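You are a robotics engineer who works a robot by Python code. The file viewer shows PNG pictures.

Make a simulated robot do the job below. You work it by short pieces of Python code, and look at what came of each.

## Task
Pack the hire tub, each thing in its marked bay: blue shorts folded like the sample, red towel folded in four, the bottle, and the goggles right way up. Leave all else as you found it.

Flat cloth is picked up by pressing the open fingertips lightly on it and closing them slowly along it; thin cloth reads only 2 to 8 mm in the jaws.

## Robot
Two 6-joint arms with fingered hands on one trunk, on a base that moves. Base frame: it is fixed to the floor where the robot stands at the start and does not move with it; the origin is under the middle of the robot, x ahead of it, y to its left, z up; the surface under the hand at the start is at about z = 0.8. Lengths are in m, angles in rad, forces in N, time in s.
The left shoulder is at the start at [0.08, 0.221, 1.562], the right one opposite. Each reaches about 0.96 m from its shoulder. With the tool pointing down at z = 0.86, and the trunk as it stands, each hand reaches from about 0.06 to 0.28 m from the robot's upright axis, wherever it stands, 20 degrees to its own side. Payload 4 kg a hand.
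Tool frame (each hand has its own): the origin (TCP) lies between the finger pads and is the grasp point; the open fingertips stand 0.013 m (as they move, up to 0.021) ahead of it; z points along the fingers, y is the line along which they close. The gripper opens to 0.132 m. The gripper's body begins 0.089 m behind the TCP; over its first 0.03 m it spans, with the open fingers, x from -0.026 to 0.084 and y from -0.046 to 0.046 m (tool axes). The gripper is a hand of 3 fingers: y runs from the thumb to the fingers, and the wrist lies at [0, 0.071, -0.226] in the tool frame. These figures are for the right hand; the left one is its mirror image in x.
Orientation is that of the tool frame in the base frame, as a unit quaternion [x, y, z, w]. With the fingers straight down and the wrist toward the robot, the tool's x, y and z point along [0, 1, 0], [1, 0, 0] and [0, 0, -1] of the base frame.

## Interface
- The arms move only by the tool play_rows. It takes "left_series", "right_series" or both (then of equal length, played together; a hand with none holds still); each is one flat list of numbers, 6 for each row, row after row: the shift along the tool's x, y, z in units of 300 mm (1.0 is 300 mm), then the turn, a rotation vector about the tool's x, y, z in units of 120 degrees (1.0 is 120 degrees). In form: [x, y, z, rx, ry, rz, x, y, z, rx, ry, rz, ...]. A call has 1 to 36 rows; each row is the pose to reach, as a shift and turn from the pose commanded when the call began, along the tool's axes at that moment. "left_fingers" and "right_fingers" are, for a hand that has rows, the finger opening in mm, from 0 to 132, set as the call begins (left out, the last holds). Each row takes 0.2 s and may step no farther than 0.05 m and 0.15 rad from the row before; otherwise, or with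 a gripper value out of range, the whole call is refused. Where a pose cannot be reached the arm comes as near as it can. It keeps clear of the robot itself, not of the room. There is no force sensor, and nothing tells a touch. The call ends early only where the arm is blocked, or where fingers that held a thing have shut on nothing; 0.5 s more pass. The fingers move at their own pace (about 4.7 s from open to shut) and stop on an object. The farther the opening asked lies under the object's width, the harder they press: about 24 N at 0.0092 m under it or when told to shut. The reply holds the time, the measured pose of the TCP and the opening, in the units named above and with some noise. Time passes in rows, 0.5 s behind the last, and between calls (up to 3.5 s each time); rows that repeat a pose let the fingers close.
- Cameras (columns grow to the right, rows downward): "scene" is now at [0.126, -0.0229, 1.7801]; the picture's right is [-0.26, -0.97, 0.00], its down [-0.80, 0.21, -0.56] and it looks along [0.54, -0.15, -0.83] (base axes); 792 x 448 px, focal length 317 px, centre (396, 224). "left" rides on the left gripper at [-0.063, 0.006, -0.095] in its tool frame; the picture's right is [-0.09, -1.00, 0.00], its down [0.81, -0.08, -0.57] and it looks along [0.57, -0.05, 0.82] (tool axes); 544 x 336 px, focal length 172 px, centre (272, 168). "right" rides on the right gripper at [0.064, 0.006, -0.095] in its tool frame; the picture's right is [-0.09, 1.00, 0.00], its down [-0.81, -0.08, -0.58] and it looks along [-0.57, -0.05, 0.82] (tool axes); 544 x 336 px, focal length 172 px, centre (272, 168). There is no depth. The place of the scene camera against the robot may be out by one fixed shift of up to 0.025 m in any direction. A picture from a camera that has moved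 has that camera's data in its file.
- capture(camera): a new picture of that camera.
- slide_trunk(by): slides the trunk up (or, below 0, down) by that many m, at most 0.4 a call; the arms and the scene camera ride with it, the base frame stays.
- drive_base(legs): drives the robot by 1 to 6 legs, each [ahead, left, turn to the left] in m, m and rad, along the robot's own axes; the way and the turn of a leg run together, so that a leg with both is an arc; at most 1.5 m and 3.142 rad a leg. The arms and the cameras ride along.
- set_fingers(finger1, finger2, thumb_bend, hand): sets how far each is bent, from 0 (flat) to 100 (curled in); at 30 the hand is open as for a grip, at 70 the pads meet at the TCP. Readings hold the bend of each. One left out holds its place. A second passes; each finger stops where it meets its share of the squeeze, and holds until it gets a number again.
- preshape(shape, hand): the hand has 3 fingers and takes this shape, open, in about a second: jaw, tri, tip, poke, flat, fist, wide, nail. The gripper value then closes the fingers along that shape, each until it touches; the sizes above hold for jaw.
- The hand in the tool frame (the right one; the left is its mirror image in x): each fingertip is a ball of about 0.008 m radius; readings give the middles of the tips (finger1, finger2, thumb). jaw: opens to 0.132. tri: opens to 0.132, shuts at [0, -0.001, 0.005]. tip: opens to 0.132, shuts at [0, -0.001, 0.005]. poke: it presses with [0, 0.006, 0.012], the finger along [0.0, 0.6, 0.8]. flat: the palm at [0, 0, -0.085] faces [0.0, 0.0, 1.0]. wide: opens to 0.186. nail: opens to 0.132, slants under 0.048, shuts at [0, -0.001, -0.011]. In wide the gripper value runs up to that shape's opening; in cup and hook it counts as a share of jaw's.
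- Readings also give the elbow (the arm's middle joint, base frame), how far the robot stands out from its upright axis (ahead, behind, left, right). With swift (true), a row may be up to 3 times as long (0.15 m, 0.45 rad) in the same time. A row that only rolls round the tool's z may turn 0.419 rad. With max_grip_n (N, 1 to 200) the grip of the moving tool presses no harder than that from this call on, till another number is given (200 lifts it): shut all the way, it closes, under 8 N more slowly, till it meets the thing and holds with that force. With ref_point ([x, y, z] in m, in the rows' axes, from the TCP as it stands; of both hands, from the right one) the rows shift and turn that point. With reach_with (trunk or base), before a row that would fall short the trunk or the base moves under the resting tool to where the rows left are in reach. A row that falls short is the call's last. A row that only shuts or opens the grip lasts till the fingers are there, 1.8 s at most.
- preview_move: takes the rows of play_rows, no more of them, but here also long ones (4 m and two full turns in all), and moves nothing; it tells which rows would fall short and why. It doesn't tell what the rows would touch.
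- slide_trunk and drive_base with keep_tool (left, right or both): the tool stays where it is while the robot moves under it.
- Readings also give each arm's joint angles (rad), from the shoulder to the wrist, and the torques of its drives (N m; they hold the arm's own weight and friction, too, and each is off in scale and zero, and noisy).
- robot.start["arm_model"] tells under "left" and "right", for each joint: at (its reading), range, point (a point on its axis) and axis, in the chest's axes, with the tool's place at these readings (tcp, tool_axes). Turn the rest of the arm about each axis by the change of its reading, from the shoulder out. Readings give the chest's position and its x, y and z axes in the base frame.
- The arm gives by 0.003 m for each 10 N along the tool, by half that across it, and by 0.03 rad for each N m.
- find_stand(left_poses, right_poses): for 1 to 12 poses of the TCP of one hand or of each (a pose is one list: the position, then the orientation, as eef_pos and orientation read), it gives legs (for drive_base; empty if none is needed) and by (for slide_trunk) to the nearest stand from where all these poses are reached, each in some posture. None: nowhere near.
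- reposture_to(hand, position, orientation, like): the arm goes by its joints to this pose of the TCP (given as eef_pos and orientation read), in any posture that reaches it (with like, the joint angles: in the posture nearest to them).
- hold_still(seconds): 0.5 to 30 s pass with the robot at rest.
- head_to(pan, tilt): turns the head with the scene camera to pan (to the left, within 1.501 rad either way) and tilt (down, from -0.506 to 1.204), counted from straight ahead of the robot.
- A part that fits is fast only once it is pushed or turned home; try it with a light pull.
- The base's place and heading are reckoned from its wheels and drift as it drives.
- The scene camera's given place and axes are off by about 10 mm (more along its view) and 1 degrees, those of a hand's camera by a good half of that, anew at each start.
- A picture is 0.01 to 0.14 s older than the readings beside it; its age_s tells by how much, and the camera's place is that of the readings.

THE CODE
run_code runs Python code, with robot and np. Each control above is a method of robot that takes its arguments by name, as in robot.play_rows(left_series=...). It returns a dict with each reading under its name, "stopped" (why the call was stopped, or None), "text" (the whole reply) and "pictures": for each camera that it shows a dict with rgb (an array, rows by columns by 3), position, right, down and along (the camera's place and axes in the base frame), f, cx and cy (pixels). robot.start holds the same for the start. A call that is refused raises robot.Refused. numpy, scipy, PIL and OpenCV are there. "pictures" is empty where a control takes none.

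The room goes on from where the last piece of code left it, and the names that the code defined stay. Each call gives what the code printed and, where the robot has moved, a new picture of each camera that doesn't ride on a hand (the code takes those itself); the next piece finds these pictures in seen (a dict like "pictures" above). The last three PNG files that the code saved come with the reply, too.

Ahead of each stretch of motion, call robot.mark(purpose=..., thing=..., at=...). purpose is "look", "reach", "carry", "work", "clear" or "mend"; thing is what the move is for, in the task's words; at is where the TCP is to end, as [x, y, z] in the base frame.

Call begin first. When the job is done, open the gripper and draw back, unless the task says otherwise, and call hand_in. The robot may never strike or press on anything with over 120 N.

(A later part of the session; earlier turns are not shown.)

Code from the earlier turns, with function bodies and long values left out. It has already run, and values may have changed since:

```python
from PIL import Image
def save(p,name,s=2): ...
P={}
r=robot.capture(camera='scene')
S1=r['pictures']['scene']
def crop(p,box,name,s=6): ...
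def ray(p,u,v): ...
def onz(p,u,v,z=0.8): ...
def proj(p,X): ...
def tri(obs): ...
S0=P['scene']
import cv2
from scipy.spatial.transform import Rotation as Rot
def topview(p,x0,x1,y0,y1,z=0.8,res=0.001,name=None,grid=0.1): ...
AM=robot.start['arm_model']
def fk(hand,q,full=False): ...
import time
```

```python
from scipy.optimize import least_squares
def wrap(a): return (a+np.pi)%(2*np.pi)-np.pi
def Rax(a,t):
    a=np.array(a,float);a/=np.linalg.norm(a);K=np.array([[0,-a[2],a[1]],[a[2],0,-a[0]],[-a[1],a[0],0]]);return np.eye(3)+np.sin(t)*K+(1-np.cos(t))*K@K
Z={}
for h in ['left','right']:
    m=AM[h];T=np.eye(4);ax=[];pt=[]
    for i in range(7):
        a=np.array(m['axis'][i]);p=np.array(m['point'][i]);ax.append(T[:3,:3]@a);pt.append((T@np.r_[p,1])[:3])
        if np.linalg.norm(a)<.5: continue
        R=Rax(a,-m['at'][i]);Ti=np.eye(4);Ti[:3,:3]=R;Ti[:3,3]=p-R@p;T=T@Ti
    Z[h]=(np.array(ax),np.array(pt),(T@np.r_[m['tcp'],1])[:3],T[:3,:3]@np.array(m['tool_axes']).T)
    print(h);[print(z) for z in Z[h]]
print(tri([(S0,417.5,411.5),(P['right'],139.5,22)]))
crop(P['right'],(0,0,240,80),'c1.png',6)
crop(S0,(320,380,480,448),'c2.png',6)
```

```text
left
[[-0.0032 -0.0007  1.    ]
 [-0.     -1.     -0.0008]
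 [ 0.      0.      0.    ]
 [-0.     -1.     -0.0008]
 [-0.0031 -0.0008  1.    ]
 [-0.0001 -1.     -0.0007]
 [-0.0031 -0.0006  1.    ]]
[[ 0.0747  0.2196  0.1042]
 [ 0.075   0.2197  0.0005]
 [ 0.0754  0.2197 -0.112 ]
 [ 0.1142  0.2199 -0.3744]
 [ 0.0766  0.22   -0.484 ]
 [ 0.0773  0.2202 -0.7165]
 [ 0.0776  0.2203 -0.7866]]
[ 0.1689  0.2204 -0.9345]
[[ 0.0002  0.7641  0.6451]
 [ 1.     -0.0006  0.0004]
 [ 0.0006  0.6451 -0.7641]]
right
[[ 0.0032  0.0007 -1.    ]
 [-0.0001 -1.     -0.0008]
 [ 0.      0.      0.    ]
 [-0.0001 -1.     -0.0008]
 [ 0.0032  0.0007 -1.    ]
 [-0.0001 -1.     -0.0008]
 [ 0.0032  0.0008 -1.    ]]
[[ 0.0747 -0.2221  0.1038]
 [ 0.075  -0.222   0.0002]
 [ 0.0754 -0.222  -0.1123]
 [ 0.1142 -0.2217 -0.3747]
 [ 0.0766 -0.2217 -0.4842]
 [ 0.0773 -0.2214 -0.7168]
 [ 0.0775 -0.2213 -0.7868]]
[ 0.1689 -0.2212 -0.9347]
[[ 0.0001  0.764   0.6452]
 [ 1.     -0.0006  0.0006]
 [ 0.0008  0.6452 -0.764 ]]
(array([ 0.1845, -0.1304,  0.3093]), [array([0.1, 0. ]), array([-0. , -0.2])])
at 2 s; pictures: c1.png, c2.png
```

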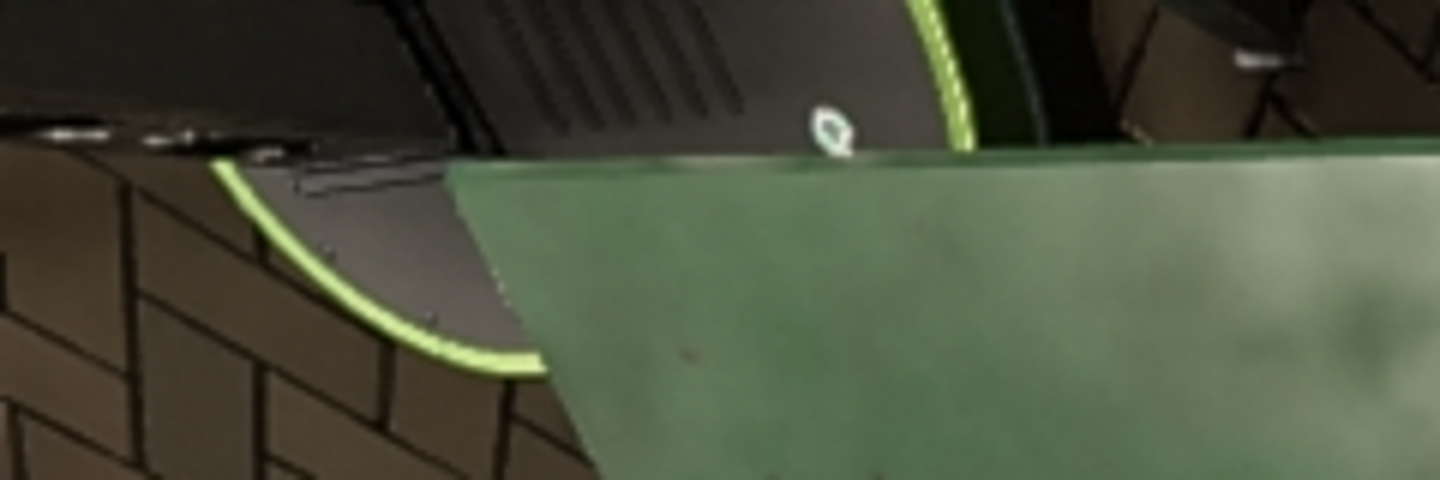

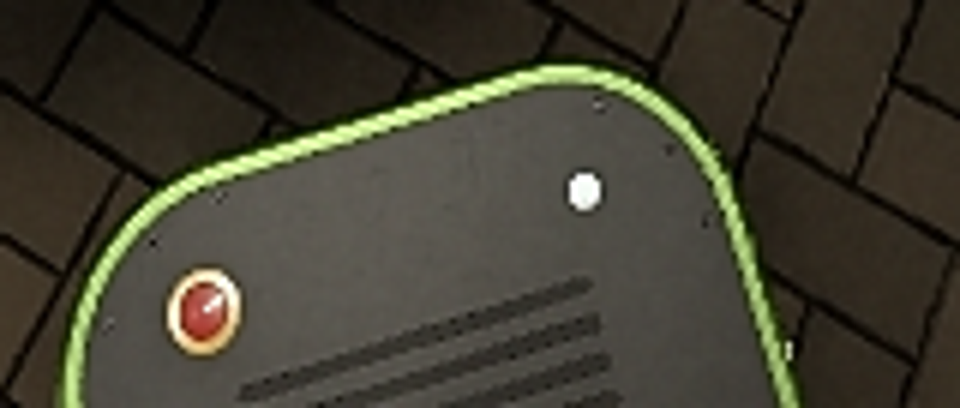

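```python
Ry=lambda t:Rax([0,-1,0],t); Rz=lambda t:Rax([0,0,1],t)
RT0=np.array([[0,1,0],[0.7660,0,0.6428],[0.6428,0,-0.7660]]).T
RT0=Rot.from_matrix(RT0).as_matrix()
WT=np.array([0,0.0713,-0.2259])
U=np.array([0.038,0,-0.375]);F=np.array([-0.038,0,-0.342])
LIM=np.array(AM['left']['range'])
def fk2(h,q,chz):
    s=1 if h=='left' else -1
    S=np.array([0.08,0.2208*s,chz]);R1=Rz(s*q[0])@Ry(q[1]);E=S+R1@U;R2=R1@Ry(q[3]);W=E+R2@F
    R=R2@Rz(s*q[4])@Ry(q[5])@Rz(s*q[6])@RT0
    return W-R@WT,R,E,W
def ik2(h,p,R,chz):
    s=1 if h=='left' else -1
    S=np.array([0.08,0.2208*s,chz]);W=p+R@WT;d=W-S
    out=[]
    for back in [0,1]:
        q1=np.arctan2(d[1],d[0]);r=np.hypot(d[0],d[1])
        if back: q1=wrap(q1+np.pi);r=-r
        if abs(q1)>2.0: continue
        L=np.hypot(r,d[2]);a=np.linalg.norm(U);b=np.linalg.norm(F)
        c=(L*L-a*a-b*b)/(2*a*b)
        if abs(c)>1: continue
        au=np.arctan2(U[0],-U[2]);af=np.arctan2(F[0],-F[2])
        e=np.arccos(c);q4=e+au-af
        q2=np.arctan2(r,-d[2])-np.arctan2(b*np.sin(e),a+b*np.cos(e))-au
        R2=Rz(q1)@Ry(q2+q4);M=R2.T@R@RT0.T
        for sg in [-1,1]:
            q6=sg*np.arccos(np.clip(M[2,2],-1,1))
            # M=Rz(a)Ry_(q6)Rz(b), Ry_ about -y: z -> (-sin,0,cos)
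            a5=np.arctan2(-M[1,2]*sg,-M[0,2]*sg);b7=np.arctan2(-M[2,1]*sg,M[2,0]*sg)
            out.append(np.array([s*q1,q2,0,q4,s*a5,q6,s*b7]))
    return out
def margin(q):
    m=np.minimum(q-LIM[:,0],LIM[:,1]-q);m[2]=9;m[3]=min(m[3],q[3]-0.35);return m.min()
for h in ['left','right']:
    q=robot.start[h+'_joint angles'];p,R,E,W=fk2(h,q,1.5621);print(p,E,robot.start[h+'_eef_pos'],Rot.from_matrix(R).as_quat());print(ik2(h,p,R,1.5621))
def Rdown(psi,tilt=0,tdir=0):
    # tool y at heading psi (deg); fingers lean by tilt (deg) toward heading tdir
    a=np.radians(psi);y=np.array([np.cos(a),np.sin(a),0]);z=np.array([0,0,-1.]);R=np.array([np.cross(y,z),y,z]).T
    t=np.radians(tdir);return Rax([np.sin(t),-np.cos(t),0],np.radians(tilt))@R
print(Rdown(0,20,0)[:,2])
for chz in [1.4,1.3,1.2]:
  for psi in [0,45,90,135,180,-135,-90,-45]:
    print('chz',chz,'psi',psi,end='  ')
    for y in [-0.35,-0.2,0,0.2,0.35]:
        ok=[x for x in np.arange(0.15,0.95,0.01) if any(margin(q)>0.03 and q[5]<0 for q in ik2('right',np.array([x,y,0.81]),Rdown(psi),chz))]
        print('y%.2f:'%y,('%.2f-%.2f%s'%(min(ok),max(ok),'*' if len(ok)<(max(ok)-min(ok))/0.01 else ' ')) if ok else '    -     ',end=' ')
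    print()
```

```text
[0.4386 0.5928 0.9749] [0.2537 0.3714 1.2634] [0.4423, 0.5939, 0.9737] [0.707  0.7072 0.0004 0.0009]
[array([ 0.714,  0.555,  0.   ,  0.944, -0.483, -2.014, -0.808]), array([0.714 , 0.555 , 0.    , 0.944 , 2.6586, 2.014 , 2.3336])]
[ 0.6131 -0.3062  0.9742] [ 0.3645 -0.2612  1.3182] [0.6176, -0.3057, 0.9733] [ 0.7073  0.7069  0.0003 -0.0007]
[array([ 0.141,  0.766,  0.   ,  0.565, -0.099, -2.023, -0.152]), array([0.141 , 0.766 , 0.    , 0.565 , 3.0426, 2.023 , 2.9896])]
[ 0.342   0.     -0.9397]
chz 1.4 psi 0  y-0.35: 0.61-0.61  y-0.20:     -      y0.00: 0.58-0.58  y0.20: 0.15-0.46  y0.35: 0.15-0.24  
chz 1.4 psi 45  y-0.35: 0.15-0.64* y-0.20: 0.62-0.64  y0.00: 0.58-0.58  y0.20: 0.43-0.43  y0.35:     -      
chz 1.4 psi 90  y-0.35: 0.15-0.69  y-0.20: 0.20-0.69  y0.00: 0.50-0.62  y0.20: 0.42-0.45  y0.35:     -      
chz 1.4 psi 135  y-0.35: 0.15-0.74* y-0.20: 0.15-0.74  y0.00: 0.22-0.68  y0.20: 0.24-0.53  y0.35:     -      
chz 1.4 psi 180  y-0.35: 0.15-0.75  y-0.20: 0.15-0.30  y0.00: 0.15-0.72  y0.20: 0.15-0.60  y0.35: 0.15-0.39  
chz 1.4 psi -135  y-0.35: 0.17-0.72  y-0.20: 0.15-0.74  y0.00: 0.15-0.72* y0.20: 0.15-0.62* y0.35: 0.15-0.46  
chz 1.4 psi -90  y-0.35: 0.46-0.66  y-0.20: 0.15-0.69  y0.00: 0.15-0.68  y0.20: 0.15-0.59  y0.35: 0.15-0.44  
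chz 1.4 psi -45  y-0.35: 0.61-0.62  y-0.20: 0.61-0.64  y0.00: 0.15-0.62  y0.20: 0.15-0.52  y0.35: 0.15-0.36  
chz 1.3 psi 0  y-0.35:     -      y-0.20:     -      y0.00:     -      y0.20:     -      y0.35: 0.15-0.35  
chz 1.3 psi 45  y-0.35: 0.15-0.69* y-0.20:     -      y0.00:     -      y0.20:     -      y0.35:     -      
chz 1.3 psi 90  y-0.35: 0.18-0.74  y-0.20: 0.54-0.74  y0.00: 0.62-0.68  y0.20: 0.53-0.53  y0.35:     -      
chz 1.3 psi 135  y-0.35: 0.24-0.79  y-0.20: 0.23-0.79  y0.00: 0.35-0.74  y0.20: 0.38-0.60  y0.35: 0.25-0.37  
chz 1.3 psi 180  y-0.35: 0.15-0.80  y-0.20: 0.27-0.28  y0.00: 0.15-0.78  y0.20: 0.15-0.67  y0.35: 0.15-0.49  
chz 1.3 psi -135  y-0.35: 0.26-0.77  y-0.20: 0.25-0.79  y0.00: 0.15-0.77* y0.20: 0.15-0.68* y0.35: 0.15-0.54  
chz 1.3 psi -90  y-0.35: 0.61-0.71  y-0.20: 0.47-0.74  y0.00: 0.15-0.73  y0.20: 0.15-0.64  y0.35: 0.17-0.52  
chz 1.3 psi -45  y-0.35:     -      y-0.20: 0.69-0.69  y0.00: 0.15-0.67* y0.20: 0.15-0.58  y0.35: 0.15-0.44  
chz 1.2 psi 0  y-0.35:     -      y-0.20:     -      y0.00:     -      y0.20:     -      y0.35: 0.41-0.41  
chz 1.2 psi 45  y-0.35:     -      y-0.20:     -      y0.00:     -      y0.20:     -      y0.35:     -      
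chz 1.2 psi 90  y-0.35: 0.54-0.77  y-0.20: 0.67-0.77  y0.00: 0.69-0.71  y0.20:     -      y0.35:     -      
chz 1.2 psi 135  y-0.35: 0.36-0.82  y-0.20: 0.36-0.82  y0.00: 0.50-0.77  y0.20: 0.49-0.64  y0.35: 0.38-0.45  
chz 1.2 psi 180  y-0.35: 0.35-0.83  y-0.20:     -      y0.00: 0.24-0.81  y0.20: 0.23-0.71  y0.35: 0.15-0.55  
chz 1.2 psi -135  y-0.35: 0.45-0.80  y-0.20: 0.37-0.82  y0.00: 0.41-0.80  y0.20: 0.15-0.72* y0.35: 0.15-0.50  
chz 1.2 psi -90  y-0.35: 0.70-0.75  y-0.20: 0.65-0.77  y0.00: 0.27-0.76  y0.20: 0.17-0.68  y0.35: 0.19-0.56  
chz 1.2 psi -45  y-0.35:     -      y-0.20:     -      y0.00: 0.70-0.70  y0.20: 0.15-0.62* y0.35: 0.15-0.49
at 2 s; pictures: none, as the robot has not moved
```

```python
def segd(p1,q1,p2,q2):
    d1=q1-p1;d2=q2-p2;r=p1-p2;a=d1@d1;e=d2@d2;f=d2@r;c=d1@r;b=d1@d2;den=a*e-b*b
    s=np.clip((b*f-c*e)/den,0,1) if den>1e-12 else 0
    t=(b*s+f)/e
    if t<0:t=0;s=np.clip(-c/a,0,1)
    elif t>1:t=1;s=np.clip((b-c)/a,0,1)
    return np.linalg.norm(p1+d1*s-p2-d2*t)
def caps(h,q,chz):
    s=1 if h=='left' else -1
    p,R,E,W=fk2(h,q,chz);S=np.array([0.08,0.2208*s,chz]);B=p+R@np.array([0,0,-0.14])
    cam=p+R@np.array([-0.07*s,0,-0.1])
    return [(S,E,0.07),(E,W,0.055),(W,B,0.05),(B,p+R@np.array([0,0,-0.02]),0.04),(B,cam,0.025)]
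def clear(ql,qr,chz):
    return min(segd(a,b,c,d)-r1-r2 for a,b,r1 in caps('left',ql,chz) for c,d,r2 in caps('right',qr,chz))
def bestq(h,p,R,chz):
    s=[q for q in ik2(h,p,R,chz) if q[5]<0]
    if not s: return None,-1
    q=max(s,key=margin);return q,margin(q)
def evalfold(a0,b0,phi,chz,psL,psR,shift=0,hh=0.12):
    worst=9;wc=9
    for t in np.linspace(0,1,7):
        bb=b0+shift*np.clip((t-1/6)/(4/6),0,1)
        Rb=Rz(np.radians(phi));o=np.array([a0,bb,0])
        zz=0.815+hh*min(1,np.sin(np.pi*t)*1.5)
        W=np.array([0.465,-0.18+0.36*t,zz]);H=np.array([0.025,-0.295+0.59*t,zz])
        ql,ml=bestq('left',Rb.T@(W-o),Rb.T@Rdown(psL),chz);qr,mr=bestq('right',Rb.T@(H-o),Rb.T@Rdown(psR),chz)
        if ql is None or qr is None: return -1,-1
        worst=min(worst,ml,mr);wc=min(wc,clear(ql,qr,chz))
    return worst,wc
import itertools
for shift in [0,0.25]:
  res=[]
  for a0,b0,phi,chz,psL,psR in itertools.product([-0.3,-0.34],[-0.25,-0.15,-0.05,0.05],[0,-15,-30,-45],[1.25,1.32,1.39],[90,115],[-90,-115]):
    m,c=evalfold(a0,b0,phi,chz,psL,psR,shift)
    if m>0: res.append((round(min(m/3,c),3),round(m,2),round(c,3),a0,b0,phi,chz,psL,psR))
  res.sort(reverse=True);print(shift);[print(r) for r in res[:10]]
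```

```text
0
(np.float64(-0.041), np.float64(0.19), np.float64(-0.041), -0.3, 0.05, -45, 1.39, 90, -115)
(np.float64(-0.042), np.float64(0.08), np.float64(-0.042), -0.3, -0.05, -30, 1.39, 90, -115)
(np.float64(-0.052), np.float64(0.02), np.float64(-0.052), -0.3, 0.05, -30, 1.32, 90, -115)
(np.float64(-0.063), np.float64(0.22), np.float64(-0.063), -0.3, 0.05, -45, 1.39, 115, -115)
(np.float64(-0.064), np.float64(0.16), np.float64(-0.064), -0.34, 0.05, -45, 1.39, 115, -115)
(np.float64(-0.064), np.float64(0.12), np.float64(-0.064), -0.3, -0.05, -30, 1.39, 90, -90)
(np.float64(-0.068), np.float64(0.08), np.float64(-0.068), -0.3, -0.05, -30, 1.39, 115, -115)
(np.float64(-0.069), np.float64(0.06), np.float64(-0.069), -0.3, 0.05, -45, 1.32, 90, -115)
(np.float64(-0.073), np.float64(0.05), np.float64(-0.073), -0.3, 0.05, -30, 1.32, 115, -115)
(np.float64(-0.075), np.float64(0.11), np.float64(-0.075), -0.34, 0.05, -45, 1.32, 90, -115)
0.25
(np.float64(0.056), np.float64(0.2), np.float64(0.056), -0.3, 0.05, -45, 1.39, 90, -115)
(np.float64(0.038), np.float64(0.16), np.float64(0.038), -0.34, 0.05, -45, 1.39, 115, -115)
(np.float64(0.037), np.float64(0.16), np.float64(0.037), -0.3, -0.05, -30, 1.39, 90, -115)
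(np.float64(0.031), np.float64(0.11), np.float64(0.031), -0.3, -0.05, -30, 1.39, 90, -90)
(np.float64(0.028), np.float64(0.09), np.float64(0.028), -0.34, 0.05, -45, 1.32, 90, -115)
(np.float64(0.024), np.float64(0.2), np.float64(0.024), -0.3, 0.05, -45, 1.39, 115, -115)
(np.float64(0.018), np.float64(0.09), np.float64(0.018), -0.34, -0.05, -30, 1.32, 90, -115)
(np.float64(0.016), np.float64(0.28), np.float64(0.016), -0.34, -0.05, -45, 1.39, 90, -115)
(np.float64(0.014), np.float64(0.05), np.float64(0.014), -0.3, 0.05, -45, 1.32, 90, -115)
(np.float64(0.013), np.float64(0.12), np.float64(0.013), -0.34, -0.05, -45, 1.39, 90, -90)
at 2 s; pictures: none, as the robot has not moved
```

```python
from scipy.optimize import differential_evolution
def foldposes(x,t):
    a0,b0,phi,chz,psL,psR,dL,dR,tl,tr=x
    zz=0.815+min(1,np.sin(np.pi*t)*1.5)*np.array([0.10,0.10])
    W=np.array([0.465,-0.18+0.36*t,zz[0]]);H=np.array([0.025,-0.295+0.59*t,zz[1]])
    k=min(1,t*3)
    return (H,Rdown(psL+dL*t,tl*k,-90)),(W,Rdown(psR+dR*t,tr*t,-90))
def evalB(x,det=False):
    a0,b0,phi,chz=x[:4];Rb=Rz(np.radians(phi));o=np.array([a0,b0,0]);sc=[]
    for t in np.linspace(0,1,7):
        (pl,Rl),(pr,Rr)=foldposes(x,t)
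        ql,ml=bestq('left',Rb.T@(pl-o),Rb.T@Rl,chz);qr,mr=bestq('right',Rb.T@(pr-o),Rb.T@Rr,chz)
        if ql is None or qr is None: sc.append(-0.5);continue
        c=clear(ql,qr,chz)
        if det: print(round(t,2),round(c,3),ql.round(2),qr.round(2))
        sc.append(min(c,ml/3,mr/3))
    return -min(sc)-0.01*np.mean(sc)
t0=time.time()
r=differential_evolution(evalB,[(-0.36,-0.30),(-0.4,0.15),(0,60),(1.25,1.45),(70,120),(-120,-70),(-15,15),(-15,15),(0,45),(0,10)],maxiter=25,popsize=8,seed=1,polish=False)
print(r.x,r.fun,time.time()-t0);evalB(r.x,True)
```

```text
[ -0.3005  -0.0121  48.8644   1.4395 116.3824 -80.4149 -11.4337  -0.8596
  37.9443   1.16  ] -0.03098563603496296 13.579280376434326
0.0 0.098 [-1.66  0.71  0.    0.55  0.34 -0.62  2.62] [ 1.12  0.65  0.    0.66  0.62 -1.64  1.07]
0.17 0.034 [-1.41  0.28  0.    1.39  0.74 -0.93  2.38] [ 1.02  0.53  0.    1.1   0.68 -1.82  1.35]
0.33 0.059 [-1.09  0.11  0.    1.51  1.27 -1.11  2.01] [ 0.91  0.51  0.    1.21  0.7  -1.82  1.49]
0.5 0.108 [-0.86  0.09  0.    1.55  1.31 -1.35  1.91] [ 0.8   0.51  0.    1.21  0.7  -1.75  1.58]
0.67 0.172 [-0.62  0.12  0.    1.5   1.34 -1.6   1.82] [ 0.69  0.53  0.    1.18  0.69 -1.67  1.66]
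0.83 0.25 [-0.41  0.23  0.    1.28  1.32 -1.8   1.64] [ 0.59  0.57  0.    1.03  0.68 -1.53  1.68]
1.0 0.297 [-0.24  0.54  0.    0.58  1.16 -1.85  1.17] [ 0.49  0.77  0.    0.44  0.73 -1.17  1.5 ]
at 2 s; pictures: none, as the robot has not moved
```

```python
def evalA(x,det=False):
    a0,b0,phi,chz,psL,psR=x;Rb=Rz(np.radians(phi));sc=[]
    for bw,zw,bh,zh,sh in [(-.18,0,-.295,0,0),(-.16,.05,-.22,.1,0),(-.14,.1,-.14,.2,0),(.16,.05,.22,.1,.28),(.18,0,.295,0,.28)]:
        o=np.array([a0,b0+sh,0])
        ql,ml=bestq('left',Rb.T@(np.array([.465,bw,.815+zw])-o),Rb.T@Rdown(psL),chz);qr,mr=bestq('right',Rb.T@(np.array([.025,bh,.815+zh])-o),Rb.T@Rdown(psR),chz)
        if ql is None or qr is None: sc.append(-0.5);continue
        c=clear(ql,qr,chz)
        if det: print(round(c,3),ql.round(2),qr.round(2))
        sc.append(min(c,ml/3,mr/3))
    return -min(sc)-0.01*np.mean(sc)
for ph in [(-12,0),(-25,0),(-40,0)]:
    r=differential_evolution(evalA,[(-0.36,-0.31),(-0.4,0.15),ph,(1.25,1.45),(80,110),(-120,-80)],maxiter=25,popsize=8,seed=1,polish=False)
    print(r.x,r.fun);evalA(r.x,True)
```

```text
[  -0.3101   -0.1306  -11.9615    1.3213  101.8181 -110.2075] 0.002810708370426428
0.231 [-0.07  0.98  0.    0.39  0.69 -1.11  1.82] [-0.21 -0.24  0.    2.2   0.65 -1.65  2.08]
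0.119 [-0.04  0.88  0.    0.75  0.64 -1.33  1.96] [-0.48 -0.09  0.    2.37  0.57 -1.8   2.46]
0.039 [-0.01  0.86  0.    0.92  0.63 -1.48  2.03] [-0.72  0.21  0.    2.41  0.48 -2.01  2.78]
-0.003 [ 0.02  0.83  0.    0.83  0.65 -1.4   1.93] [-0.91  0.1   0.    2.16  0.32 -1.63  2.75]
0.016 [ 0.05  0.84  0.    0.67  0.68 -1.29  1.81] [-1.05  0.12  0.    1.81  0.25 -1.28  2.78]
[  -0.3155   -0.0605  -24.2962    1.3451   95.1483 -119.925 ] -0.02383888235828488
0.253 [ 0.08  0.91  0.    0.46  0.7  -1.14  1.78] [-0.23 -0.12  0.    2.02  0.65 -1.62  2.03]
0.146 [ 0.11  0.81  0.    0.8   0.65 -1.35  1.91] [-0.46 -0.03  0.    2.24  0.59 -1.75  2.38]
0.069 [ 0.14  0.79  0.    0.99  0.64 -1.5   1.99] [-0.7   0.19  0.    2.34  0.5  -1.94  2.7 ]
0.024 [ 0.17  0.76  0.    0.89  0.66 -1.42  1.89] [-0.92  0.07  0.    2.11  0.35 -1.57  2.7 ]
0.045 [ 0.2   0.76  0.    0.75  0.68 -1.32  1.77] [-1.08  0.08  0.    1.79  0.26 -1.23  2.74]
[  -0.3117   -0.0106  -38.1054    1.3914   88.2555 -118.5648] -0.04531233785966332
0.272 [ 0.3   0.81  0.    0.51  0.72 -1.17  1.67] [-0.35  0.04  0.    1.71  0.68 -1.59  1.82]
0.162 [ 0.33  0.71  0.    0.86  0.68 -1.37  1.8 ] [-0.54  0.05  0.    1.99  0.65 -1.71  2.15]
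0.082 [ 0.36  0.68  0.    1.06  0.67 -1.52  1.89] [-0.75  0.18  0.    2.16  0.59 -1.86  2.47]
0.045 [ 0.39  0.66  0.    0.95  0.68 -1.44  1.78] [-0.95  0.08  0.    1.95  0.47 -1.51  2.46]
0.07 [ 0.42  0.67  0.    0.78  0.7  -1.34  1.65] [-1.12  0.1   0.    1.63  0.41 -1.17  2.48]
at 2 s; pictures: none, as the robot has not moved
```

```python
from scipy.interpolate import CubicSpline, PchipInterpolator
from scipy.spatial.transform import Slerp
def caps(h,q,chz):
    s=1 if h=='left' else -1
    p,R,E,W=fk2(h,q,chz);S=np.array([0.08,0.2208*s,chz]);B=p+R@np.array([0,0,-0.14])
    cam=p+R@np.array([-0.07*s,0,-0.1]);e=np.array([0,0,1e-4])
    return [(S,S+(E-S)*0.3,0.08),(S,E,0.05),(E,E+(W-E)*0.3,0.065),(E,W,0.04),(W,B,0.05),(B,p+R@np.array([0,0,-0.02]),0.035),(B,cam,0.025)]
def foldposes(x,t):
    a0,b0,phi,chz,psL,psR,dL,dR,tl,tr,sk=x
    zh=0.14*np.sin(np.pi*t**sk);zw=0.10*min(1,np.sin(np.pi*t)*1.3)
    W=np.array([0.46,-0.18+0.36*t,.815+zw]);H=np.array([0.035,-0.295+0.59*t,.815+zh])
    k=min(1,t*3)
    return (H,Rdown(psL+dL*t,tl*k,-90)),(W,Rdown(psR+dR*t,tr*t,-90))
for pm in [35,50]:
    r=differential_evolution(evalB,[(-0.34,-0.30),(-0.3,0.1),(pm-15,pm),(1.3,1.45),(80,110),(-110,-75),(-15,15),(-15,15),(0,40),(0,10),(1,1.3)],maxiter=35,popsize=7,seed=1,polish=False)
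    print(r.x,r.fun);evalB(r.x,True)
```

```text
[ -0.3153   0.0366  34.0557   1.3831 103.9563 -76.7471   6.3879  -9.3983
  39.3073   1.1358   1.2809] -0.03291020190735021
0.0 0.067 [-1.49  0.84  0.    0.49  0.42 -0.72  2.48] [ 0.84  0.78  0.    0.6   0.62 -1.71  1.08]
0.17 0.032 [-1.28  0.34  0.    1.36  0.74 -0.94  2.35] [ 0.74  0.67  0.    1.    0.68 -1.86  1.36]
0.33 0.05 [-1.    0.11  0.    1.66  1.21 -1.05  2.1 ] [ 0.64  0.65  0.    1.14  0.71 -1.88  1.54]
0.5 0.09 [-0.77  0.05  0.    1.84  1.25 -1.29  2.16] [ 0.54  0.64  0.    1.15  0.71 -1.8   1.64]
0.67 0.144 [-0.52  0.03  0.    1.86  1.33 -1.51  2.11] [ 0.44  0.66  0.    1.12  0.69 -1.71  1.73]
0.83 0.232 [-0.27  0.06  0.    1.68  1.38 -1.7   1.93] [ 0.34  0.69  0.    0.96  0.67 -1.53  1.75]
1.0 0.282 [-0.06  0.19  0.    1.27  1.32 -1.84  1.62] [ 0.25  0.84  0.    0.48  0.7  -1.2   1.63]
[ -0.3027  -0.036   49.026    1.4399 108.5601 -76.7094  11.3141 -12.5534
  36.9408   0.4289   1.275 ] -0.047758876541104035
0.0 0.082 [-1.6   0.69  0.    0.6   0.49 -0.71  2.36] [ 1.08  0.63  0.    0.7   0.62 -1.66  1.07]
0.17 0.047 [-1.35  0.29  0.    1.28  0.85 -0.94  2.17] [ 0.98  0.52  0.    1.09  0.68 -1.8   1.34]
0.33 0.062 [-1.04  0.14  0.    1.49  1.26 -1.16  1.98] [ 0.87  0.49  0.    1.23  0.7  -1.8   1.53]
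0.5 0.102 [-0.81  0.11  0.    1.63  1.27 -1.39  2.06] [ 0.76  0.49  0.    1.23  0.7  -1.71  1.64]
0.67 0.168 [-0.59  0.15  0.    1.58  1.3  -1.59  2.01] [ 0.66  0.51  0.    1.2   0.69 -1.61  1.75]
0.83 0.256 [-0.38  0.25  0.    1.31  1.29 -1.71  1.81] [ 0.55  0.56  0.    1.02  0.68 -1.42  1.77]
1.0 0.278 [-0.21  0.54  0.    0.58  1.18 -1.71  1.38] [ 0.45  0.74  0.    0.51  0.73 -1.07  1.65]
at 2 s; pictures: none, as the robot has not moved
```

```python
def evalS(x,mode,det=False):
    a0,b0,phi,chz,psL,psR,tl,tw=x;Rb=Rz(np.radians(phi));sc=[]
    for bw,zw,bh,zh,sh,kh,kw in [(-.18,0,-.295,0,0,0,0),(-.16,.05,-.23,.07,0,.5,.2),(-.14,.1,-.14,.18,0,1,.4),(.14,.1,.14,.18,.28,1,.4),(.16,.05,.22,.08,.28,1,.7),(.18,0,.295,0,.28,1,1)]:
        o=np.array([a0,b0+sh,0]);W=Rb.T@(np.array([.46,bw,.815+zw])-o);H=Rb.T@(np.array([.035,bh,.815+zh])-o)
        if mode=='A':
            ql,ml=bestq('left',W,Rb.T@Rdown(psL,tw*kw,-45),chz);qr,mr=bestq('right',H,Rb.T@Rdown(psR),chz)
        else:
            ql,ml=bestq('left',H,Rb.T@Rdown(psL,tl*kh,-90),chz);qr,mr=bestq('right',W,Rb.T@Rdown(psR,tw*kw,-45),chz)
        if ql is None or qr is None: sc.append(-0.5);continue
        c=clear(ql,qr,chz)
        if det: print(round(c,3),ql.round(2),qr.round(2))
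        sc.append(min(c,ml/2,mr/2))
    return -min(sc)-0.01*np.mean(sc)
for mode,ph in [('A',(-15,0)),('A',(-30,0)),('B',(0,15)),('B',(0,30))]:
    r=differential_evolution(evalS,[(-0.34,-0.30),(-0.4,0.15),ph,(1.28,1.45),(75,110),(-110,-75),(0,35),(0,25)],args=(mode,),maxiter=30,popsize=7,seed=1,polish=False)
    print(mode,r.x,r.fun);evalS(r.x,mode,True)
```

```text
A [  -0.3      -0.0729  -13.6419    1.3433  109.2628 -109.6878   14.1016
    0.974 ] -0.024799086474820035
0.249 [-0.13  0.94  0.    0.41  0.64 -0.96  2.  ] [-0.04 -0.22  0.    2.11  0.7  -1.72  1.89]
0.164 [-0.1   0.82  0.    0.79  0.57 -1.19  2.14] [-0.27 -0.17  0.    2.29  0.66 -1.76  2.19]
0.075 [-0.07  0.79  0.    0.99  0.56 -1.34  2.21] [-0.57  0.07  0.    2.42  0.57 -1.94  2.61]
0.075 [-0.07  0.79  0.    0.99  0.56 -1.34  2.21] [-0.57  0.07  0.    2.42  0.57 -1.94  2.61]
0.024 [-0.04  0.76  0.    0.9   0.59 -1.26  2.12] [-0.8  -0.02  0.    2.17  0.41 -1.56  2.6 ]
0.03 [-0.01  0.75  0.    0.77  0.63 -1.16  2.  ] [-0.97  0.02  0.    1.87  0.33 -1.27  2.65]
A [  -0.3039   -0.0284  -29.2011    1.3764   89.5964 -108.1101   27.281
    0.8743] -0.048639920951841435
0.268 [ 0.13  0.86  0.    0.46  0.72 -1.14  1.7 ] [-0.23 -0.03  0.    1.83  0.71 -1.72  1.75]
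0.181 [ 0.16  0.74  0.    0.84  0.67 -1.36  1.84] [-0.4  -0.02  0.    2.03  0.7  -1.77  2.01]
0.091 [ 0.19  0.71  0.    1.04  0.66 -1.51  1.92] [-0.66  0.13  0.    2.21  0.65 -1.91  2.4 ]
0.091 [ 0.19  0.71  0.    1.04  0.66 -1.51  1.92] [-0.66  0.13  0.    2.21  0.65 -1.91  2.4 ]
0.048 [ 0.22  0.68  0.    0.94  0.68 -1.43  1.82] [-0.87  0.05  0.    1.98  0.53 -1.55  2.36]
0.058 [ 0.26  0.69  0.    0.79  0.7  -1.33  1.69] [-1.04  0.08  0.    1.7   0.46 -1.26  2.39]
B [  -0.304    -0.1928   14.8879    1.3768  102.8157 -105.0047   31.7923
   13.8224] -0.061497309202619505
0.062 [-0.98  0.06  0.    1.72  0.41 -1.22  2.49] [ 0.04  0.82  0.    0.55  0.69 -1.11  1.81]
0.061 [-0.7  -0.1   0.    2.03  0.77 -1.32  2.3 ] [-0.01  0.75  0.    0.83  0.59 -1.23  1.98]
0.114 [-0.27 -0.12  0.    2.25  1.21 -1.61  2.28] [-0.05  0.75  0.    0.98  0.51 -1.31  2.09]
0.114 [-0.27 -0.12  0.    2.25  1.21 -1.61  2.28] [-0.05  0.75  0.    0.98  0.51 -1.31  2.09]
0.204 [-0.01 -0.18  0.    2.    1.28 -1.74  1.91] [-0.11  0.75  0.    0.83  0.46 -1.13  2.05]
0.276 [ 0.21 -0.11  0.    1.71  1.24 -1.88  1.62] [-0.16  0.82  0.    0.55  0.42 -0.89  1.99]
B [  -0.3005   -0.2455   24.7318    1.4145  109.3019 -104.1141   29.7175
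   16.5212] -0.08278514475367448
0.086 [-1.01  0.04  0.    1.64  0.45 -1.13  2.41] [ 0.16  0.73  0.    0.6   0.7  -1.05  1.82]
0.082 [-0.71 -0.09  0.    1.91  0.8  -1.31  2.22] [ 0.11  0.66  0.    0.88  0.58 -1.17  2.  ]
0.136 [-0.31 -0.07  0.    2.11  1.19 -1.65  2.22] [ 0.05  0.65  0.    1.04  0.48 -1.25  2.11]
0.136 [-0.31 -0.07  0.    2.11  1.19 -1.65  2.22] [ 0.05  0.65  0.    1.04  0.48 -1.25  2.11]
0.215 [-0.08 -0.07  0.    1.81  1.22 -1.74  1.86] [-0.01  0.67  0.    0.87  0.41 -1.06  2.08]
0.281 [ 0.1   0.02  0.    1.47  1.16 -1.83  1.56] [-0.07  0.76  0.    0.55  0.36 -0.79  2.04]
at 2 s; pictures: none, as the robot has not moved
```

```python
st=dict(robot.start)
def upd(r):
    global st
    if 'left_eef_pos' in r: st=r
    return r
def pose(h): return np.array(st[h+'_eef_pos'],float),Rot.from_quat(st[h+'_orientation']).as_matrix()
def base():
    x,y,t=st['robot x, y, heading'];return np.array([x,y,0.]),Rz(t)
def chz(): return st['chest position'][2]
def w2r(p,R):
    o,Rb=base();return Rb.T@(p-o),Rb.T@R
def r2w(p,R):
    o,Rb=base();return Rb@p+o,Rb@R
def torows(h,poses,ref=None):
    p0,R0=ref if ref is not None else pose(h);out=[]
    for p,R in poses:
        out+=list(R0.T@(p-p0)/0.3)+list(Rot.from_matrix(R0.T@R).as_rotvec()/np.radians(120))
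    return [float(v) for v in out]
def steps(h,poses):
    p0,R0=pose(h);a=b=0
    for p,R in poses:
        a=max(a,np.linalg.norm(p-p0));b=max(b,Rot.from_matrix(R0.T@R).magnitude());p0,R0=p,R
    return a,b
def qpath(h,poses,z=None):
    qs=[];ms=[]
    for p,R in poses:
        q,m=bestq(h,*w2r(p,R),z or chz());qs.append(q);ms.append(m)
    return qs,ms
def check(L=None,R=None):
    Q={}
    for h,ps in (('left',L),('right',R)):
        if ps is None: Q[h]=None;continue
        qs,ms=qpath(h,ps);Q[h]=qs
        ok=[q for q in qs if q is not None]
        jump=np.abs(np.diff(np.array([st[h+'_joint angles']]+ok),axis=0)).max() if ok else 9
        print(h,'n',len(ps),'step',np.round(steps(h,ps),3),'min margin %.2f at %d'%(min(ms),np.argmin(ms)),'max dq %.2f'%jump,'end q',None if qs[-1] is None else qs[-1].round(2))
    n=len(L or R);cs=[]
    for i in range(n):
        ql=Q['left'][i] if Q['left'] else np.array(st['left_joint angles']);qr=Q['right'][i] if Q['right'] else np.array(st['right_joint angles'])
        cs.append(clear(ql,qr,chz()) if ql is not None and qr is not None else -1)
    print('clearance %.3f at %d'%(min(cs),np.argmin(cs)))
def brief():
    for h in ['left','right']:
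        p,R=pose(h);print(h,p,'psi %.1f'%np.degrees(np.arctan2(R[1,1],R[0,1])),'z',R[:,2].round(3),'w',st[h+'_gripper_width'],'q',st[h+'_joint angles'],'tq',st[h+'_joint torques'])
    print('t',st['time_s'],'base',st['robot x, y, heading'],'chz',chz(),'stopped',st['stopped'])
def play(L=None,R=None,lf=None,rf=None,refL=None,refR=None,prev=False,quiet=False,**kw):
    a=dict(kw)
    if L is not None:
        a['left_series']=torows('left',L,refL)
        if lf is not None:a['left_fingers']=lf
    if R is not None:
        a['right_series']=torows('right',R,refR)
        if rf is not None:a['right_fingers']=rf
    if prev:
        r=robot.preview_move(**{k:v for k,v in a.items() if 'series' in k});print(r['text']);return r
    r=upd(robot.play_rows(**a))
    if not quiet: brief()
    return r
def ease(n,k=0.25):
    # trapezoid speed profile, n samples in (0,1]
    t=np.linspace(0,1,201);v=np.minimum(1,np.minimum(t,1-t)/k+0.25);s=np.r_[0,np.cumsum((v[1:]+v[:-1])/2)];s/=s[-1]
    return np.interp(np.arange(1,n+1)/n,t,s)
def jpath(h,p,R,n):
    q0=np.array(st[h+'_joint angles']);q1,m=bestq(h,*w2r(p,R),chz());assert q1 is not None
    pa,Ra=r2w(*fk2(h,q0,chz())[:2]);d=pose(h)[0]-pa;out=[]
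    for s in ease(n):
        pp,RR=r2w(*fk2(h,q0+(q1-q0)*s,chz())[:2]);out.append((pp+d*(1-s),RR))
    return out
def cap(c,name=None,s=2):
    p=robot.capture(camera=c)['pictures'][c]
    if name: save(p,name,s)
    return p
upd(robot.hold_still(seconds=0.5)) if False else None
L=jpath('left',np.array([0.36,0.56,1.17]),Rdown(140),24);R=jpath('right',np.array([0.5,-0.42,1.17]),Rdown(-122),24)
check(L,R);print(np.array([np.r_[l[0],r[0]] for l,r in zip(L,R)])[::3]);_=play(L,R,prev=True)
```

```text
left n 24 step [0.018 0.144] min margin -0.15 at 23 max dq 0.13 end q [ 1.04  0.31  0.    1.91  0.86 -2.16  1.93]
right n 24 step [0.017 0.12 ] min margin -0.06 at 23 max dq 0.10 end q [ 0.6   0.35  0.    1.86  0.82 -2.07  1.99]
clearance 0.282 at 0
[[ 0.4447  0.5971  0.9754  0.6203 -0.3097  0.9749]
 [ 0.4553  0.6158  0.9885  0.6327 -0.3344  0.9869]
 [ 0.4581  0.6394  1.0149  0.6383 -0.3702  1.0101]
 [ 0.4477  0.6527  1.0446  0.6296 -0.4008  1.0376]
 [ 0.4291  0.6519  1.0742  0.6091 -0.4227  1.0675]
 [ 0.407   0.636   1.1033  0.5797 -0.4338  1.099 ]
 [ 0.3846  0.6062  1.1334  0.5441 -0.4334  1.1319]
 [ 0.3663  0.5727  1.1604  0.5115 -0.4246  1.1603]]
left hand would fall short: row 3, 4, 5, 6, 7, 8, 9, 10, 11, 12, 13, 14, 15, 16, 17, 18, 19, 20, 21, 22, 23, 24 (row 3: joint 5 at its end (1 is at the shoulder); short by 0.004 m and 0.052 rad; no clear posture reaches the last pose from here; it does with the base -0.1 m ahead and 0.0 to the left; it does with the tool turned by [0.192, -0.175, 0.0] rad about the base axes; with reach_with the robot looks for a place from which the rows are in reach)
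right hand would fall short: row 5, 6, 7, 8, 9, 10, 11, 12, 13, 14, 15, 16, 17, 18, 19, 20, 21, 22, 23, 24 (row 5: joint 5 at its end (1 is at the shoulder); short by 0.008 m and 0.052 rad; no clear posture reaches the last pose from here; it does with the base -0.071 m ahead and 0.071 to the left; it does with the tool turned by [0.227, -0.14, 0.0] rad about the base axes; with reach_with the robot looks for a place from which the rows are in reach)
left fingertips at the last pose, as now bent (base frame): [[0.309, 0.616, 1.166], [0.294, 0.597, 1.166], [0.416, 0.511, 1.167]]
right fingertips at the last pose, as now bent (base frame): [[0.468, -0.49, 1.166], [0.448, -0.477, 1.166], [0.537, -0.357, 1.167]]
at 2 s; pictures: scene
```

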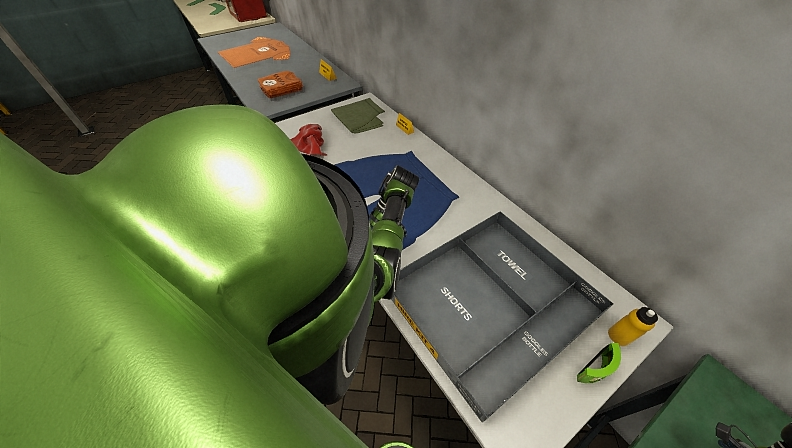

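```python
L=jpath('left',np.array([0.38,0.58,1.15]),Rdown(168,8,50),27);R=jpath('right',np.array([0.52,-0.42,1.15]),Rdown(-145,8,-20),27)
check(L,R);_=play(L,R,prev=True)
```

```text
left n 27 step [0.015 0.143] min margin 0.01 at 0 max dq 0.13 end q [ 1.02  0.19  0.    2.    0.68 -1.73  2.14]
right n 27 step [0.014 0.121] min margin 0.02 at 0 max dq 0.10 end q [ 0.58  0.22  0.    1.96  0.68 -1.7   2.17]
clearance 0.282 at 0
every row is in reach
left fingertips at the last pose, as now bent (base frame): [[0.309, 0.607, 1.143], [0.304, 0.584, 1.14], [0.452, 0.564, 1.152]]
right fingertips at the last pose, as now bent (base frame): [[0.465, -0.473, 1.141], [0.451, -0.454, 1.139], [0.579, -0.378, 1.153]]
at 2 s; pictures: scene
```

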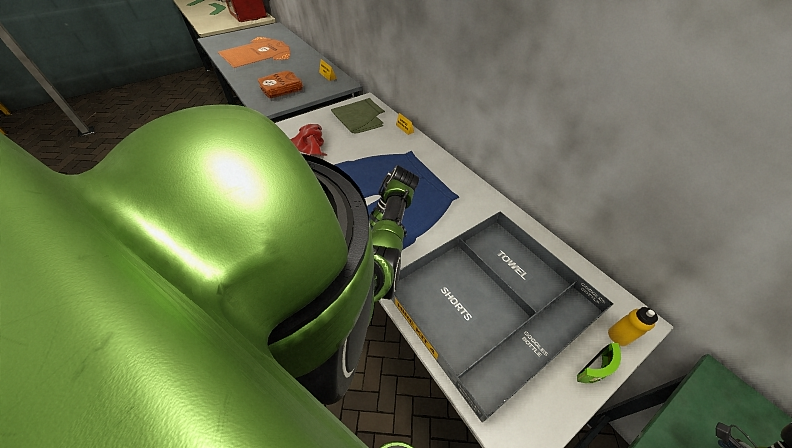

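```python
robot.mark(purpose="reach",thing="blue shorts",at=[0.38,0.58,1.15])
r=play(L,R,lf=50,rf=50)
print(r['text'])
A1=cap('left','a.png');A2=cap('right','b.png')
```

```text
left [0.3787 0.5793 1.1507] psi 167.5 z [ 0.094  0.106 -0.99 ] w 0.0502 q [1.037, 0.185, 0.0, 2.011, 0.695, -1.74, 2.131] tq [1.26, 11.71, -0.87, 5.07, 0.47, 0.29, 0.05]
right [ 0.5176 -0.4203  1.1503] psi -144.8 z [ 0.129 -0.049 -0.99 ] w 0.0498 q [0.581, 0.211, 0.0, 1.972, 0.675, -1.702, 2.168] tq [-1.11, 11.88, -0.56, 8.28, 0.04, 0.72, -0.08]
t 8.3 base [-0.0001, 0.0002, 0.003] chz 1.5621 stopped None
time_s: 8.3
left_eef_pos: [0.3787, 0.5793, 1.1507]
left_orientation: [-0.626, 0.777, 0.012, 0.07]
left_gripper_width: 0.0502
left_shape: jaw
left_bend: [55.0, 55.0, 55.0]
left_fingertips: [[-0.0113, 0.0335, 0.0054], [0.0116, 0.0324, 0.0054], [0.0007, -0.0333, 0.0035]]
left_joint angles: [1.037, 0.185, 0.0, 2.011, 0.695, -1.74, 2.131]
left_joint torques: [1.26, 11.71, -0.87, 5.07, 0.47, 0.29, 0.05]
left_elbow: [0.134, 0.312, 1.201]
right_eef_pos: [0.5176, -0.4203, 1.1503]
right_orientation: [0.885, -0.461, 0.069, -0.008]
right_gripper_width: 0.0498
right_shape: jaw
right_bend: [55.0, 55.0, 55.0]
right_fingertips: [[0.0118, 0.0331, 0.0049], [-0.0114, 0.0324, 0.0053], [-0.0001, -0.0328, 0.004]]
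right_joint angles: [0.581, 0.211, 0.0, 1.972, 0.675, -1.702, 2.168]
right_joint torques: [-1.11, 11.88, -0.56, 8.28, 0.04, 0.72, -0.08]
right_elbow: [0.177, -0.284, 1.204]
left joints allow a turn about the tool's z of: [0.349, -0.873]
right joints allow a turn about the tool's z of: [0.873, -0.524]
trunk travel left (down, up): [-0.815, 0.025]
robot x, y, heading: [-0.0001, 0.0002, 0.003]
stands out: [0.58, 0.29, 0.66, 0.51]
chest position: [0.0027, 0.0005, 1.5621]
chest axes: [[1.0, 0.0, -0.0017], [0.0, 1.0, -0.0003], [0.0017, 0.0003, 1.0]]
head pan, tilt: [0.902, 0.848]
at 8 s; pictures: scene, a.png, b.png
```

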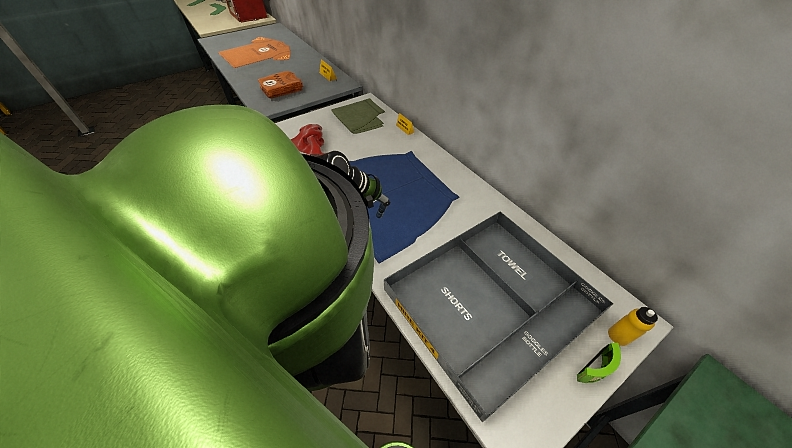

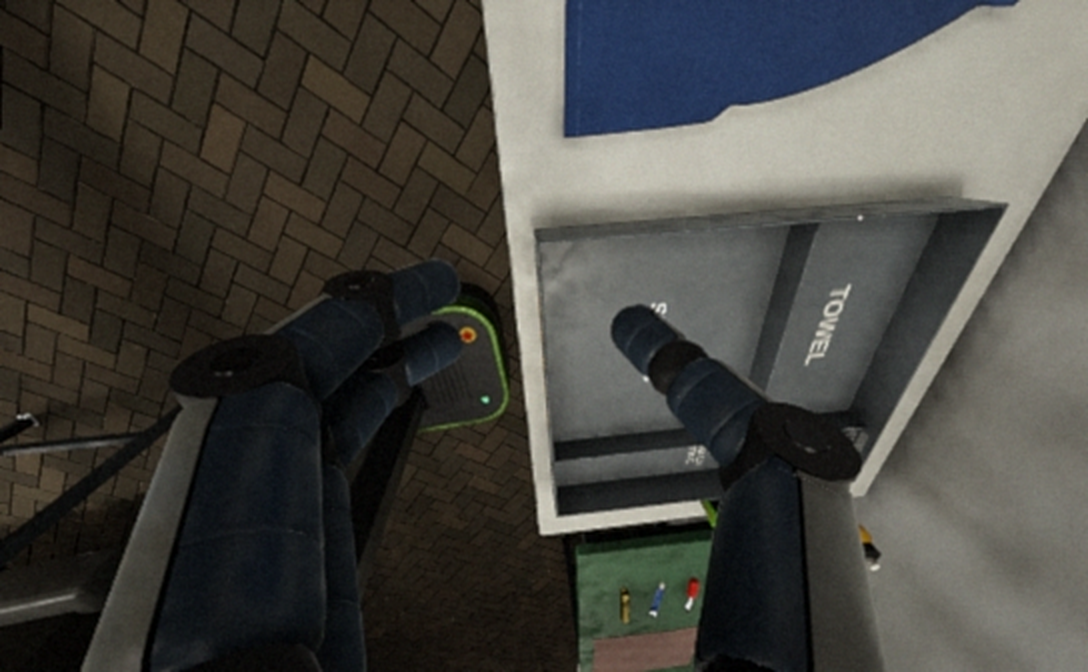

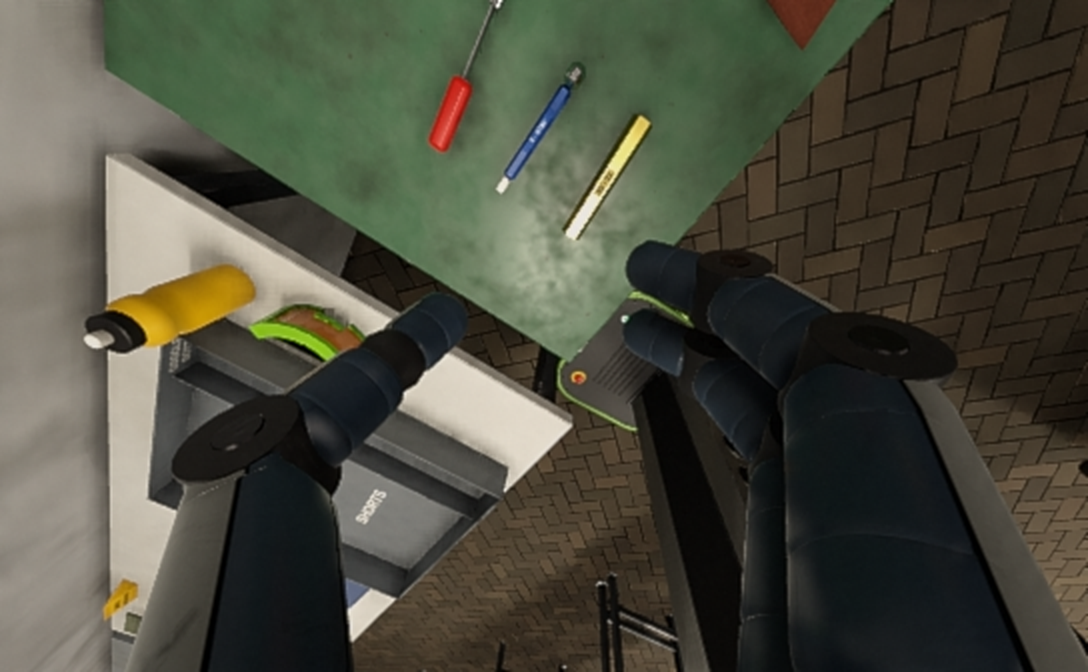

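```python
S2=cap('scene')
o,d=ray(A2,360,335);print('column at picture edge',o+d*(0.0-o[0])/d[0]); o,d=ray(A2,330,188);print(o+d*(0.31-o[2])/d[2])
def cropg(p,box,name,s=8,step=10):
    im=np.array(Image.fromarray(p['rgb']).crop(box).resize(((box[2]-box[0])*s,(box[3]-box[1])*s),Image.BICUBIC))
    for u in range((box[0]//step+1)*step,box[2],step):
        c=(u-box[0])*s;cv2.line(im,(c,0),(c,8),(255,0,255),1);cv2.putText(im,str(u),(c-12,20),0,0.4,(255,0,255),1)
        for v in range((box[1]//step+1)*step,box[3],step): cv2.circle(im,(c,(v-box[1])*s),1,(255,0,255),-1)
    for v in range((box[1]//step+1)*step,box[3],step):
        c=(v-box[1])*s;cv2.line(im,(0,c),(8,c),(255,0,255),1);cv2.putText(im,str(v),(10,c+4),0,0.4,(255,0,255),1)
    Image.fromarray(im).save(name)
cropg(A2,(35,65,200,200),'c1.png',8)
cropg(A1,(230,0,530,280),'c2.png',4)
cropg(S2,(340,130,690,430),'c3.png',4)
```

```text
column at picture edge [ 0.     -0.0096  1.0276]
[-0.0426 -0.0501  0.31  ]
at 8 s; pictures: c1.png, c2.png, c3.png
```

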